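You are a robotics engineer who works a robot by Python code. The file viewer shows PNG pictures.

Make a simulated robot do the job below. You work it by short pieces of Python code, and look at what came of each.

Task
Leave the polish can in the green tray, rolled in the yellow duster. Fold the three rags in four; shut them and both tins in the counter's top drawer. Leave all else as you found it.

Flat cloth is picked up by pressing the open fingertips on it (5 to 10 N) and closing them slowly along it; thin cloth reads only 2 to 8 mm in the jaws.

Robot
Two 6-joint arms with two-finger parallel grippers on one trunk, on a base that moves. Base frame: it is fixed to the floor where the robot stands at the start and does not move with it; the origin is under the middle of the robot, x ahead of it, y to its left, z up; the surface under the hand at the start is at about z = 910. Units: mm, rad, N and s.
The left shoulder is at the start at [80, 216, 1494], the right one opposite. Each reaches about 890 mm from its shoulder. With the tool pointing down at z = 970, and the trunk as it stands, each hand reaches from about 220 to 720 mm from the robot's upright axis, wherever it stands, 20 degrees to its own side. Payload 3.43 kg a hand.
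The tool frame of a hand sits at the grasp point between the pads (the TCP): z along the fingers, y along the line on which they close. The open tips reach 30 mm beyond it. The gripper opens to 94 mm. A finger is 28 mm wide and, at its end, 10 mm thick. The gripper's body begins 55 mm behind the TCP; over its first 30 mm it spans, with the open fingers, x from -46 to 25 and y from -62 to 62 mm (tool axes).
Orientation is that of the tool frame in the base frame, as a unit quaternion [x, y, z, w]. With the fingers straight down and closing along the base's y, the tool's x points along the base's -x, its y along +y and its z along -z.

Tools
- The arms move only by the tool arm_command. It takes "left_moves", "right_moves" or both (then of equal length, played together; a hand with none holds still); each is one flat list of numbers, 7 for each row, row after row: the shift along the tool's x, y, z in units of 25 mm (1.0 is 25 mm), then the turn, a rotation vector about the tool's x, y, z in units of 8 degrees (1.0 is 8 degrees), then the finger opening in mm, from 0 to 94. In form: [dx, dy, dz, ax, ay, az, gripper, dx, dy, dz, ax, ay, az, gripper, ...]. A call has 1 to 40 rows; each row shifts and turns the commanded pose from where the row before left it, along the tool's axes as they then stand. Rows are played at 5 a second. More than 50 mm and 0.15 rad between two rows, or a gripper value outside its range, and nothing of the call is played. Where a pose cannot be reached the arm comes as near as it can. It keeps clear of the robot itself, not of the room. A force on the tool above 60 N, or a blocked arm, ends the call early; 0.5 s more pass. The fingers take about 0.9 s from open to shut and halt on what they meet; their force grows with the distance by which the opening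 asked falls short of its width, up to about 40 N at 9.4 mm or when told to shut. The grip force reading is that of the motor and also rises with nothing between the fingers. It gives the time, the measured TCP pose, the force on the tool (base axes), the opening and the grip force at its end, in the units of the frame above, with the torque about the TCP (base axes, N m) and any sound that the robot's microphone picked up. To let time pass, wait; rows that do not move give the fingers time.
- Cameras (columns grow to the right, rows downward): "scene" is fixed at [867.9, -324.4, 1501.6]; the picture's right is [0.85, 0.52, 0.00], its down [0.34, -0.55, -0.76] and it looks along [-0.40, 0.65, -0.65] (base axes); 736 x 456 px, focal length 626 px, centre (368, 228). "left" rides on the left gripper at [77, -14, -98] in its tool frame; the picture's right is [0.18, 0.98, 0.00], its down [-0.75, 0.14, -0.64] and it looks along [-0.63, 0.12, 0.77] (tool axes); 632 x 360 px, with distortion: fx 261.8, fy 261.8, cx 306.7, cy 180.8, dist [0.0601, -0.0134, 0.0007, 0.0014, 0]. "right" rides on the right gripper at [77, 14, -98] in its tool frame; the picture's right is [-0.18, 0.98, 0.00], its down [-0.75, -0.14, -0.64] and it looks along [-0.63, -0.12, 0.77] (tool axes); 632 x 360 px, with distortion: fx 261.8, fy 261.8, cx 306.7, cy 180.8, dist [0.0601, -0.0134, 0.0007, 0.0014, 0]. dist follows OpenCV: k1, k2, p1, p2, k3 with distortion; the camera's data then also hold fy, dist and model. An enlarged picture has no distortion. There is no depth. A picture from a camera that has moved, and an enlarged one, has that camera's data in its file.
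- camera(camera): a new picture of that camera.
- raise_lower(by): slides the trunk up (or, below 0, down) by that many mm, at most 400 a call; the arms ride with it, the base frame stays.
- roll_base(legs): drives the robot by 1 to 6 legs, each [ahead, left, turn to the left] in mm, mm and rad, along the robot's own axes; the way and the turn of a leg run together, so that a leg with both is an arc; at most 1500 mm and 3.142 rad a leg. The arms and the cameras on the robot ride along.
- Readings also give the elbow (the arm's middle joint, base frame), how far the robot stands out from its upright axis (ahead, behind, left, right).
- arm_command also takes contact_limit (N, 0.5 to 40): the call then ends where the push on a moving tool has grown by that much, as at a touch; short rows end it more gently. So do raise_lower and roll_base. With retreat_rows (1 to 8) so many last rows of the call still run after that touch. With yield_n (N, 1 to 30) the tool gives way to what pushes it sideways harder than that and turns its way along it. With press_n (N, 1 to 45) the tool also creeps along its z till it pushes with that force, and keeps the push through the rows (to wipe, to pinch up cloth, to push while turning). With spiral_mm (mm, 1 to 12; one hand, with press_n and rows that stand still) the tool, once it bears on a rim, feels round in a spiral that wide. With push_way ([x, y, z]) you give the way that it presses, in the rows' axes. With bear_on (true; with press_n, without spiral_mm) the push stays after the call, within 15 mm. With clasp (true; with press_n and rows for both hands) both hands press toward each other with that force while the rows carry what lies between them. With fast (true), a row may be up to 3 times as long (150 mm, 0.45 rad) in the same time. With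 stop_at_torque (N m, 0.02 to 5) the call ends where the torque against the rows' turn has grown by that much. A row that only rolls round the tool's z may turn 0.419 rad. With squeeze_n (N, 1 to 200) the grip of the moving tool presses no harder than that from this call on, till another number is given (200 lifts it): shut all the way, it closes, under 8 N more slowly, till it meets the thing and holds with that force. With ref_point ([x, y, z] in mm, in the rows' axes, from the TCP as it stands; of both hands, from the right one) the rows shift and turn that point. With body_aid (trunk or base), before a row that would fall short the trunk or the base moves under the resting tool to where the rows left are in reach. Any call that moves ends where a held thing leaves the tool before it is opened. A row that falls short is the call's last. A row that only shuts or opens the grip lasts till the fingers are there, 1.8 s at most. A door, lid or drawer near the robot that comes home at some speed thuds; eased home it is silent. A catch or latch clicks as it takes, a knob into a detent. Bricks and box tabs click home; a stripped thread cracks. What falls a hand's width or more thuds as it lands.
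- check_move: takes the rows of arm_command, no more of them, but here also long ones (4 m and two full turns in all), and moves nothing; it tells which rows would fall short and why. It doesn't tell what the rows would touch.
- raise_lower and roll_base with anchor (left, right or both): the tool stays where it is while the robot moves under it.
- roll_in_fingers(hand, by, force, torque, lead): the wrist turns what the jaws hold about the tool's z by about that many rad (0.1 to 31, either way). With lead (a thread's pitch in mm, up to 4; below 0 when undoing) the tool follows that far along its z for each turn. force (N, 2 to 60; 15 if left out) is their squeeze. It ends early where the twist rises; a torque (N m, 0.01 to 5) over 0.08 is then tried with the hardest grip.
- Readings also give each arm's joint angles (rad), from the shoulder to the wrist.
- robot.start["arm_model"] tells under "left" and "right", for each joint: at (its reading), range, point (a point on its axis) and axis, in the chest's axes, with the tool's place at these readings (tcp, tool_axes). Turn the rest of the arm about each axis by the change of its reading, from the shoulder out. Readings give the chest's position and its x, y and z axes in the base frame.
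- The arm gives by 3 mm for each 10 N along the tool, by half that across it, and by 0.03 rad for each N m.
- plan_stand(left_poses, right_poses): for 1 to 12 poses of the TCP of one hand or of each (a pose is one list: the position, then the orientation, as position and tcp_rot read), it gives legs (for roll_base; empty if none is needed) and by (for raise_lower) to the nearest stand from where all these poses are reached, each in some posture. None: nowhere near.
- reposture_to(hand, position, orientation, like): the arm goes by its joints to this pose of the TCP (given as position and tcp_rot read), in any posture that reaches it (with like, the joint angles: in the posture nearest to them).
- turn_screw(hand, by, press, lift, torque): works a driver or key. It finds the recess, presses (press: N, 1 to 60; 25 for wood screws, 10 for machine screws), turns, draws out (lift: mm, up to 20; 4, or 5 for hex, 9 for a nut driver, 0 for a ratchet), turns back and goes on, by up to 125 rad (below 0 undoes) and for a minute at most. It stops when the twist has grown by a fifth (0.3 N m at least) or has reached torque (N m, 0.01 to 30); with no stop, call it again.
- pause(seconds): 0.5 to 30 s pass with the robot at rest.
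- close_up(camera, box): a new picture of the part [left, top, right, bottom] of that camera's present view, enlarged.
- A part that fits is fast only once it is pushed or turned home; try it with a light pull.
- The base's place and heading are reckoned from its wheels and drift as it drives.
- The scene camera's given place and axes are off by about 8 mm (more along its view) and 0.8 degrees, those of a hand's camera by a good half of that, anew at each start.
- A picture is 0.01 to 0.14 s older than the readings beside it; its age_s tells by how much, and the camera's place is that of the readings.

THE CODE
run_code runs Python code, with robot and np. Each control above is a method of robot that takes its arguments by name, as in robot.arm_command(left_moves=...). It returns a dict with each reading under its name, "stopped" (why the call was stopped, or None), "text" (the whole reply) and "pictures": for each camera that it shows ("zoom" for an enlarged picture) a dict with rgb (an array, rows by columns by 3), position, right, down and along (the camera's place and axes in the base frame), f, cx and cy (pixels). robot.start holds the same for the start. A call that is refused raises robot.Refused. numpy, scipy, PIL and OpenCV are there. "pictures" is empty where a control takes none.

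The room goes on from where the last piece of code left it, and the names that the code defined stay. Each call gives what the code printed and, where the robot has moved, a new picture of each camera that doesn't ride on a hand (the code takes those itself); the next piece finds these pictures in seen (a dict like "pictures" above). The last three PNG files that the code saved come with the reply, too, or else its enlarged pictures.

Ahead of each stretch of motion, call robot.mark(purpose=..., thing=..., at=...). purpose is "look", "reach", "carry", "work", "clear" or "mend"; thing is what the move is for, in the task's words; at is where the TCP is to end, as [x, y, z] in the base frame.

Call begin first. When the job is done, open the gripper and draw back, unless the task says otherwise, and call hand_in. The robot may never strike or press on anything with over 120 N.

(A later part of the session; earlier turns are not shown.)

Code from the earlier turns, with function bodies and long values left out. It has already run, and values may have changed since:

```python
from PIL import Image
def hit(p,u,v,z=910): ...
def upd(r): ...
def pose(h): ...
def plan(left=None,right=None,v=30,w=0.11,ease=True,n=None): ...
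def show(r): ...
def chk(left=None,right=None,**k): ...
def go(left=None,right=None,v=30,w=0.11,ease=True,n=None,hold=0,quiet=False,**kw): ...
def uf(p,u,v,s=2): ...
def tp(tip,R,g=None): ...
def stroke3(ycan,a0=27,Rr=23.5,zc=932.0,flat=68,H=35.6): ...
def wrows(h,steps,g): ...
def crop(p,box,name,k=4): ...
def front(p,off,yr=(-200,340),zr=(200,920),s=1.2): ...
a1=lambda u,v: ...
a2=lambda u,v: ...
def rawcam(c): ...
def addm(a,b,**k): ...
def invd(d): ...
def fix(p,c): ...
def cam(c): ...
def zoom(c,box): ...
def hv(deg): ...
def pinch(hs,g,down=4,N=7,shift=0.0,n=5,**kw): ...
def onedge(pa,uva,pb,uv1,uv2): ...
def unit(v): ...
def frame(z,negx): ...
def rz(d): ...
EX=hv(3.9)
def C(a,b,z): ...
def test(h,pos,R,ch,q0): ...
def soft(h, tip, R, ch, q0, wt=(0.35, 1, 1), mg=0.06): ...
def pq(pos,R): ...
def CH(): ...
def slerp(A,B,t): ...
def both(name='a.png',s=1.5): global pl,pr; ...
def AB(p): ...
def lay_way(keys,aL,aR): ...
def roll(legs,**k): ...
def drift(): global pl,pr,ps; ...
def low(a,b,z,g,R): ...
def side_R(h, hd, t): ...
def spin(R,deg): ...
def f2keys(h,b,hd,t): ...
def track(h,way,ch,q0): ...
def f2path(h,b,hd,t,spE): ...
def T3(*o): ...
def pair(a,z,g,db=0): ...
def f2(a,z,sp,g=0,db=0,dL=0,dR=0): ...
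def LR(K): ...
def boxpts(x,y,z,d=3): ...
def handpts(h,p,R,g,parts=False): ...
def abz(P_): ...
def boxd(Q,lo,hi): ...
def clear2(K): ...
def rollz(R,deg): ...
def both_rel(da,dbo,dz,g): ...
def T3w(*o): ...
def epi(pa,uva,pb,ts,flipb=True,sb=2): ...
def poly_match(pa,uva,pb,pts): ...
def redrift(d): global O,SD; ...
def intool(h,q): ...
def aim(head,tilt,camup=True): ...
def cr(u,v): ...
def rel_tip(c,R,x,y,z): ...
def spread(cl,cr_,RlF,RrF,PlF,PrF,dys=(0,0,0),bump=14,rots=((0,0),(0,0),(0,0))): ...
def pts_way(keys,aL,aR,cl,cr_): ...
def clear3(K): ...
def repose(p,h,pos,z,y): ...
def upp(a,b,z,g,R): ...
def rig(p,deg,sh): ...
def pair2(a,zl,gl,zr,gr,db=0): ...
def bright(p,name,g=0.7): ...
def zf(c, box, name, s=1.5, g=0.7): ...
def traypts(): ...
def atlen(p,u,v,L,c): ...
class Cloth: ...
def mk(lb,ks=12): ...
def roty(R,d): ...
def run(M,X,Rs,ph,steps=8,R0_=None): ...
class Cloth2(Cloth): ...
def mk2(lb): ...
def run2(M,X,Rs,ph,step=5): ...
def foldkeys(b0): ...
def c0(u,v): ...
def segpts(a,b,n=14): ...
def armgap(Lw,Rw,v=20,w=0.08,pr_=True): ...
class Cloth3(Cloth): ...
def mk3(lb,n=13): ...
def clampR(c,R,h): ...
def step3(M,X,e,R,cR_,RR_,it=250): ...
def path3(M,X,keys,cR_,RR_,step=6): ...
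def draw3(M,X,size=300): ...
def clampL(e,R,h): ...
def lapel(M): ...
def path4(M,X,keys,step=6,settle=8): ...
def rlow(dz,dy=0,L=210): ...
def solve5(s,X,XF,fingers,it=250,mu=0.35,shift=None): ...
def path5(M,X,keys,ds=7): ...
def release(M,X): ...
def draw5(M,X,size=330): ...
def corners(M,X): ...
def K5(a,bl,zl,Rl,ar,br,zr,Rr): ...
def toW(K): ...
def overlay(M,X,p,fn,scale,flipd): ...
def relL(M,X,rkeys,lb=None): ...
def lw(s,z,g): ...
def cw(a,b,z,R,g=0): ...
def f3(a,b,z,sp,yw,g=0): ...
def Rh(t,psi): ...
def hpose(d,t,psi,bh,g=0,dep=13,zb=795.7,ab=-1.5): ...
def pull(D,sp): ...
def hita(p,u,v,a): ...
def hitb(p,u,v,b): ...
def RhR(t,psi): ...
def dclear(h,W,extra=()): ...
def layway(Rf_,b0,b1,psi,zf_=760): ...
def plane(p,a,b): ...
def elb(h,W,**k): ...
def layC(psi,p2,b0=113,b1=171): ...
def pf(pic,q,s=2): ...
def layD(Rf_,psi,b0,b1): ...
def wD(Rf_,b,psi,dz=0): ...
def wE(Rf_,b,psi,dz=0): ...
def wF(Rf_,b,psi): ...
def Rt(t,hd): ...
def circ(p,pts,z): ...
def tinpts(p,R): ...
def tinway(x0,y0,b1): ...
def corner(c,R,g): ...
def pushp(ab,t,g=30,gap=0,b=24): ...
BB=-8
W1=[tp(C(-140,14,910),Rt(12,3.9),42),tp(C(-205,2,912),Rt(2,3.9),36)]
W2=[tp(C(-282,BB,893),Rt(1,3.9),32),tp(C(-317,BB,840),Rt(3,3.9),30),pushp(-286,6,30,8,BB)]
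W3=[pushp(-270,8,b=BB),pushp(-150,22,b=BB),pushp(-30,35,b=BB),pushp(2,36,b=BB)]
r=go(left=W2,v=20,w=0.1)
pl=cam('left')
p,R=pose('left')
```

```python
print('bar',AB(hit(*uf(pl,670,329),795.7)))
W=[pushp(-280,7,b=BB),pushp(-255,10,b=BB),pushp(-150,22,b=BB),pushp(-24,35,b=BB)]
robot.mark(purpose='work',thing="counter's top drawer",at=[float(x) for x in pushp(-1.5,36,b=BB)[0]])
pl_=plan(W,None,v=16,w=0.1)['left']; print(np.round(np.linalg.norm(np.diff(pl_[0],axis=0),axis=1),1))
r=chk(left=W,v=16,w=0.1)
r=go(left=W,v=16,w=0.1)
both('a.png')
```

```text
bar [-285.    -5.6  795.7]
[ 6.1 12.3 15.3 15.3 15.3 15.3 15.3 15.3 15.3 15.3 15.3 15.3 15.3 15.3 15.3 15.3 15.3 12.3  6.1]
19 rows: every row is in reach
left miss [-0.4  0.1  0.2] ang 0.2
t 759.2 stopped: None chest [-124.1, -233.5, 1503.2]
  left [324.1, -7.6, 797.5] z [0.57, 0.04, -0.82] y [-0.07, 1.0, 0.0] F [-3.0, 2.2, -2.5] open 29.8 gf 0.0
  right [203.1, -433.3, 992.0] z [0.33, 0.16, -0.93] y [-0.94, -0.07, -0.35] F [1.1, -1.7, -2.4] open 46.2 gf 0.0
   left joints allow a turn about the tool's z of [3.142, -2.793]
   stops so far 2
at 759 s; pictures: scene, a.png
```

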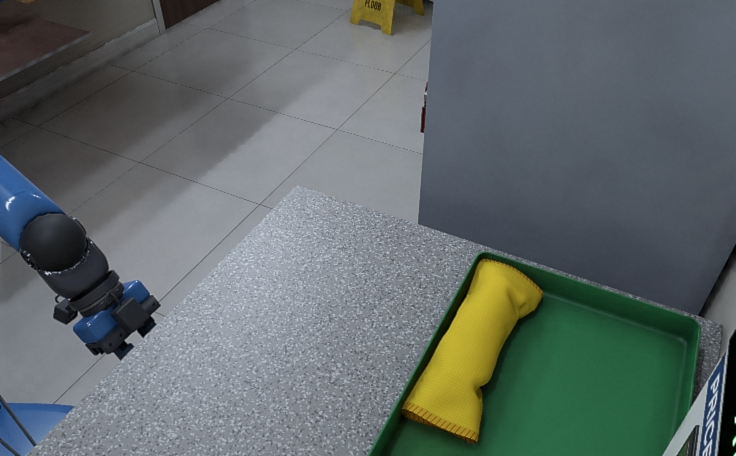

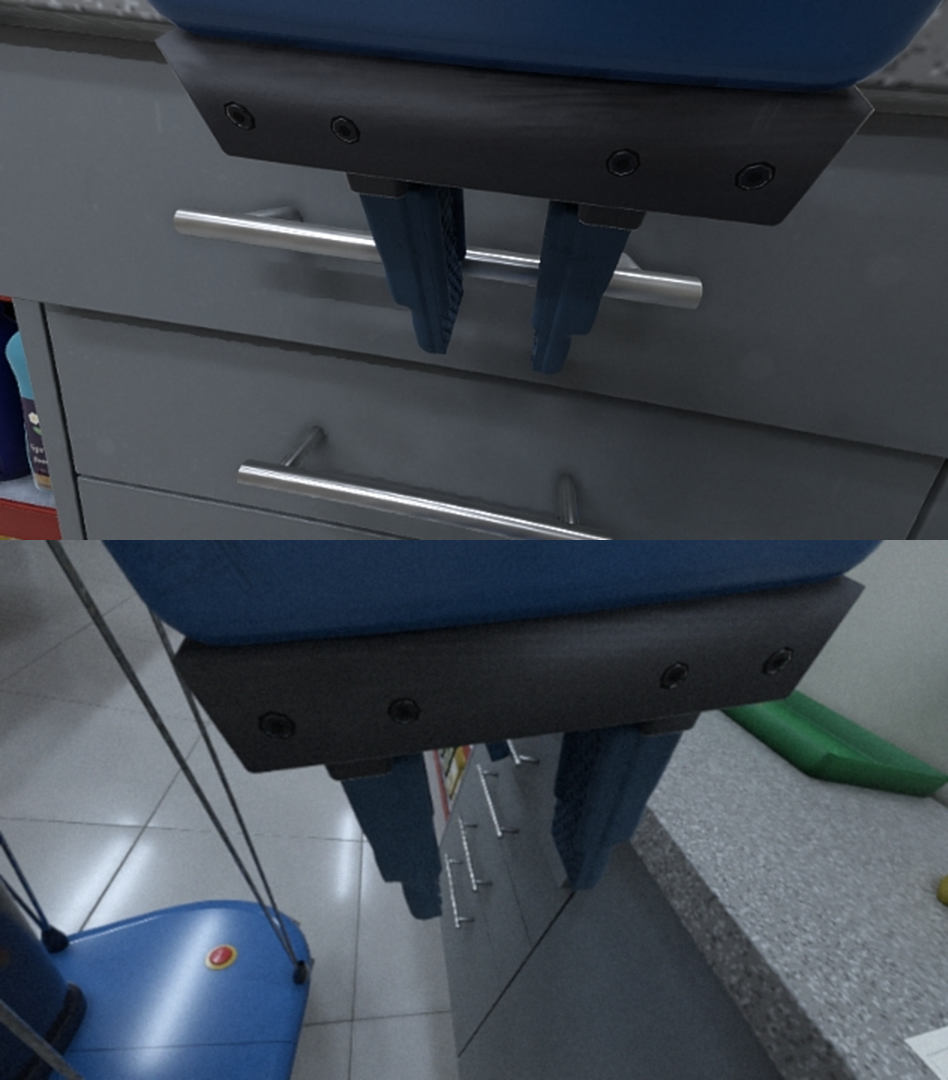

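```python
print('bar',AB(hit(*uf(pl,500,263,1.5),795.7)))
r=upd(robot.arm_command(left_moves=wrows('left',[EX*k for k in (4,4,4,4,3,3,2,2,2,2)],30),contact_limit=8)); show(r); print(r['text'][-400:])
p,R=pose('left'); print('bar by hand',AB(p+16*R[:,2]-20*R[:,0]))
both('a.png'); print('bar',AB(hit(*uf(pl,500,263,1.5),795.7)))
```

```text
bar [-21.   -6.  795.7]
t 761.7 stopped: stopped in row 10 (left hand): the force on the tool changed by as much as was asked; the commanded pose now lies on the row's line, as far along as the tool got chest [-123.9, -233.5, 1503.2]
  left [346.7, -6.1, 797.2] z [0.57, 0.04, -0.82] y [-0.07, 1.0, 0.0] F [-0.6, 0.9, -1.0] open 29.6 gf 0.2
  right [203.3, -433.4, 992.0] z [0.33, 0.16, -0.93] y [-0.94, -0.07, -0.35] F [1.2, -2.6, -2.1] open 46.2 gf 0.1
   left joints allow a turn about the tool's z of [3.142, -2.793]
   heard click
   stops so far 2
   stopped in row 10 (left hand) the force on the tool changed by as much as was asked; the commanded pose now lies on the row's line, as far along as the tool got
bot x, y, heading: [-123.0, -230.8, 0.007]
stands out: [500.0, 380.0, 380.0, 380.0]
chest position: [-123.9, -233.5, 1503.2]
chest axes: [[1.0, 0.0079, -0.0002], [-0.0079, 1.0, -0.0001], [0.0002, 0.0001, 1.0]]
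heard: click
stops so far: 2
stopped in row 10 (left hand): the force on the tool changed by as much as was asked; the commanded pose now lies on the row's line, as far along as the tool got
bar by hand [ -1.7  -7.9 795.5]
bar [  0.5  -6.  795.7]
at 762 s; pictures: scene, a.png
```

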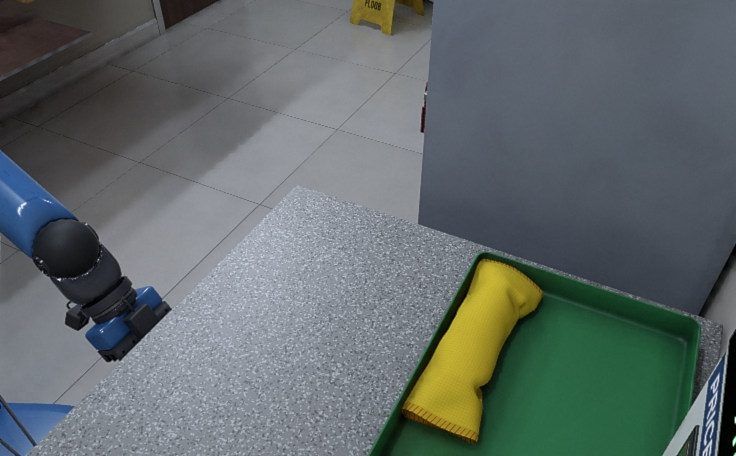

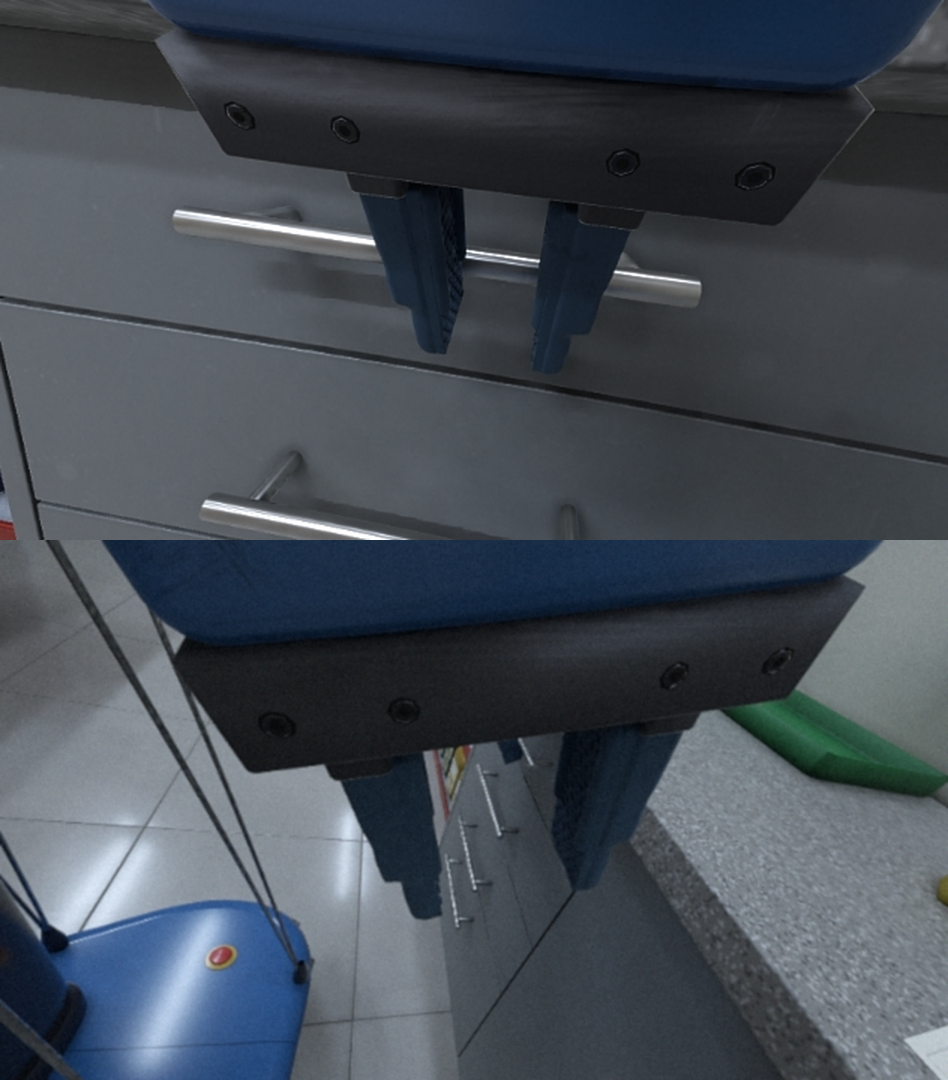

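```python
W=[tp(C(-55,BB,790),Rt(34,3.9),42),tp(C(-120,BB,850),Rt(30,3.9),66),tp(C(-160,BB,915),Rt(27,3.9),80)]
r=chk(left=W,v=24,w=0.1)
robot.mark(purpose='clear',thing="counter's top drawer",at=[float(x) for x in W[-1][0]])
r=go(left=W,v=24,w=0.1)
both('a.png')
z5=zoom('scene',[350,230,736,456]); Image.fromarray(z5['rgb']).resize((z5['rgb'].shape[1]*2,z5['rgb'].shape[0]*2),Image.LANCZOS).save('z3.png')
z2=zf('right',[420,180,600,400],'z2.png',g=0.6)
```

```text
11 rows: every row is in reach
left miss [ 0.2 -0.1  0.8] ang 0.6
t 764.3 stopped: None chest [-124.3, -233.7, 1503.2]
  left [200.9, -16.3, 942.5] z [0.46, 0.03, -0.89] y [-0.07, 1.0, -0.0] F [1.7, 1.3, -0.8] open 78.2 gf 0.0
  right [203.0, -433.5, 992.0] z [0.33, 0.16, -0.93] y [-0.94, -0.07, -0.35] F [-1.0, -2.0, -2.8] open 46.2 gf 0.0
   left joints allow a turn about the tool's z of [3.142, -2.793]
   stops so far 2
at 764 s; pictures: scene, a.png, z3.png, z2.png
```

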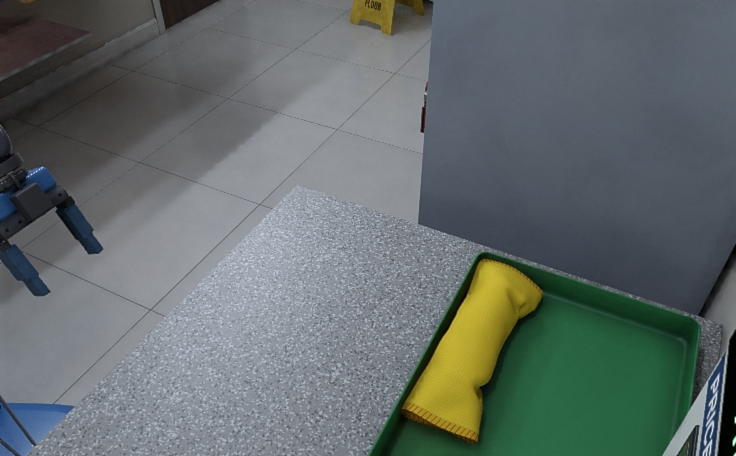

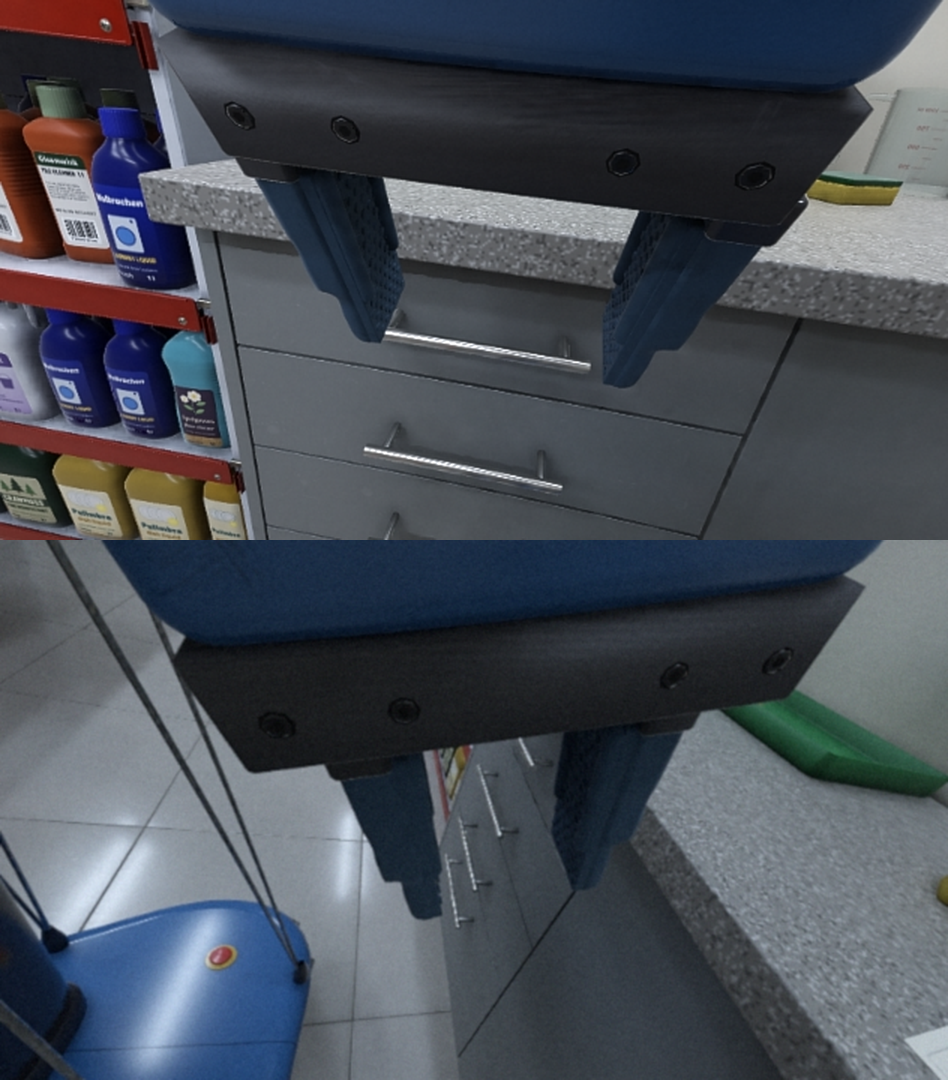

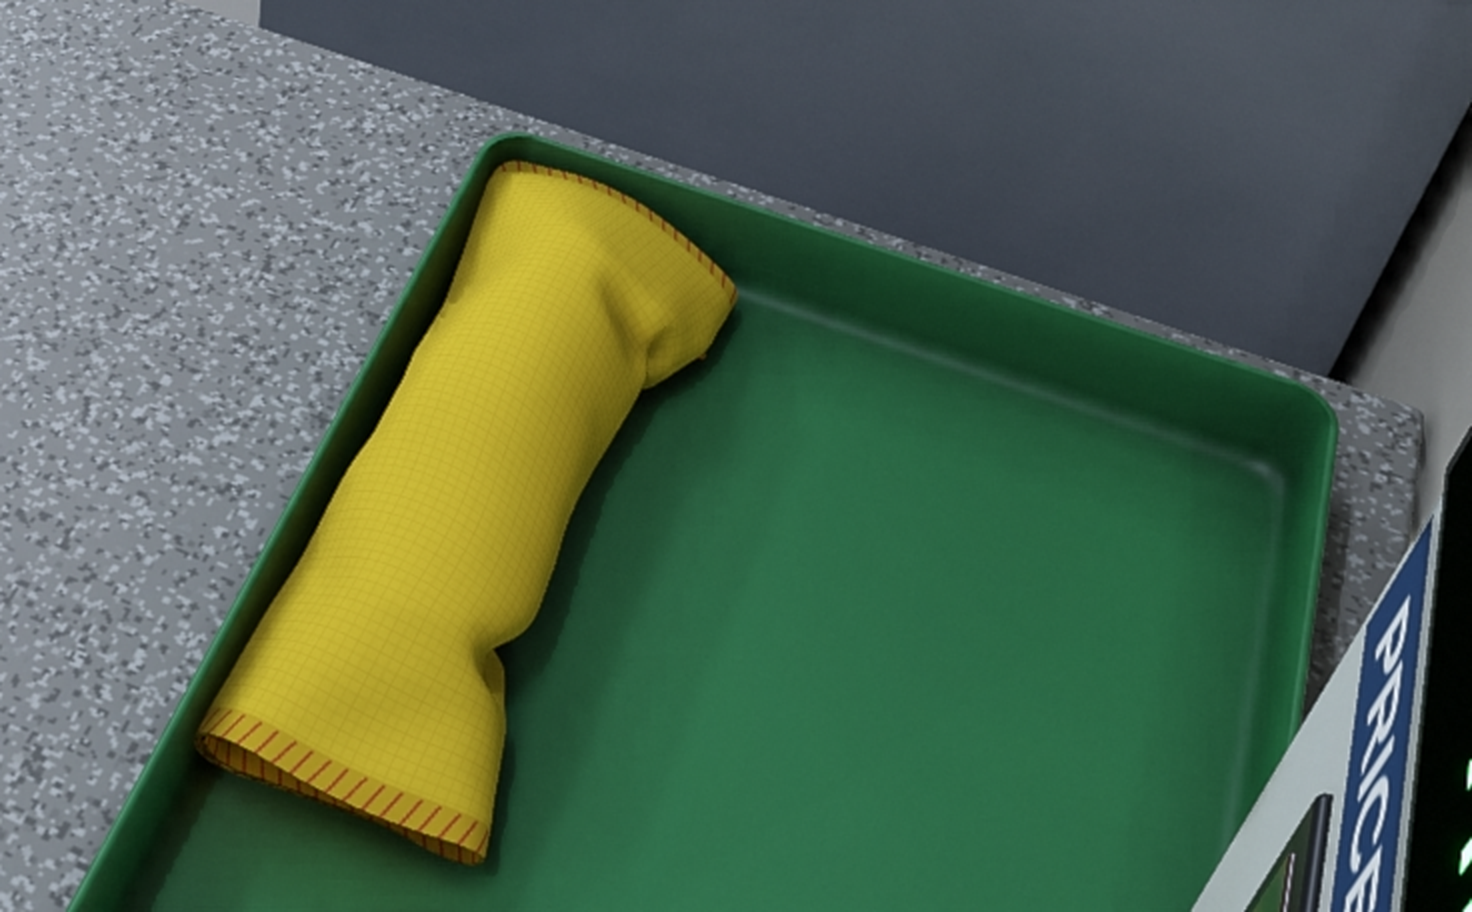

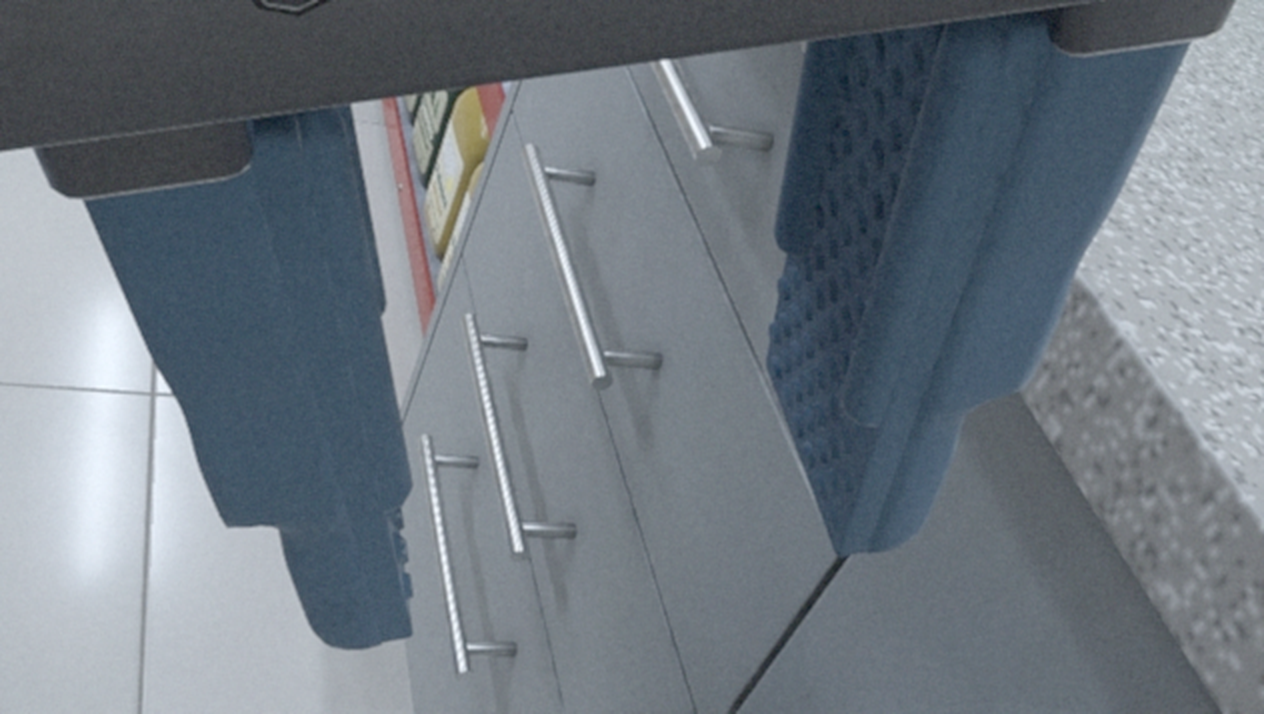

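Request:
hand_in()

```text
Handed in.
```

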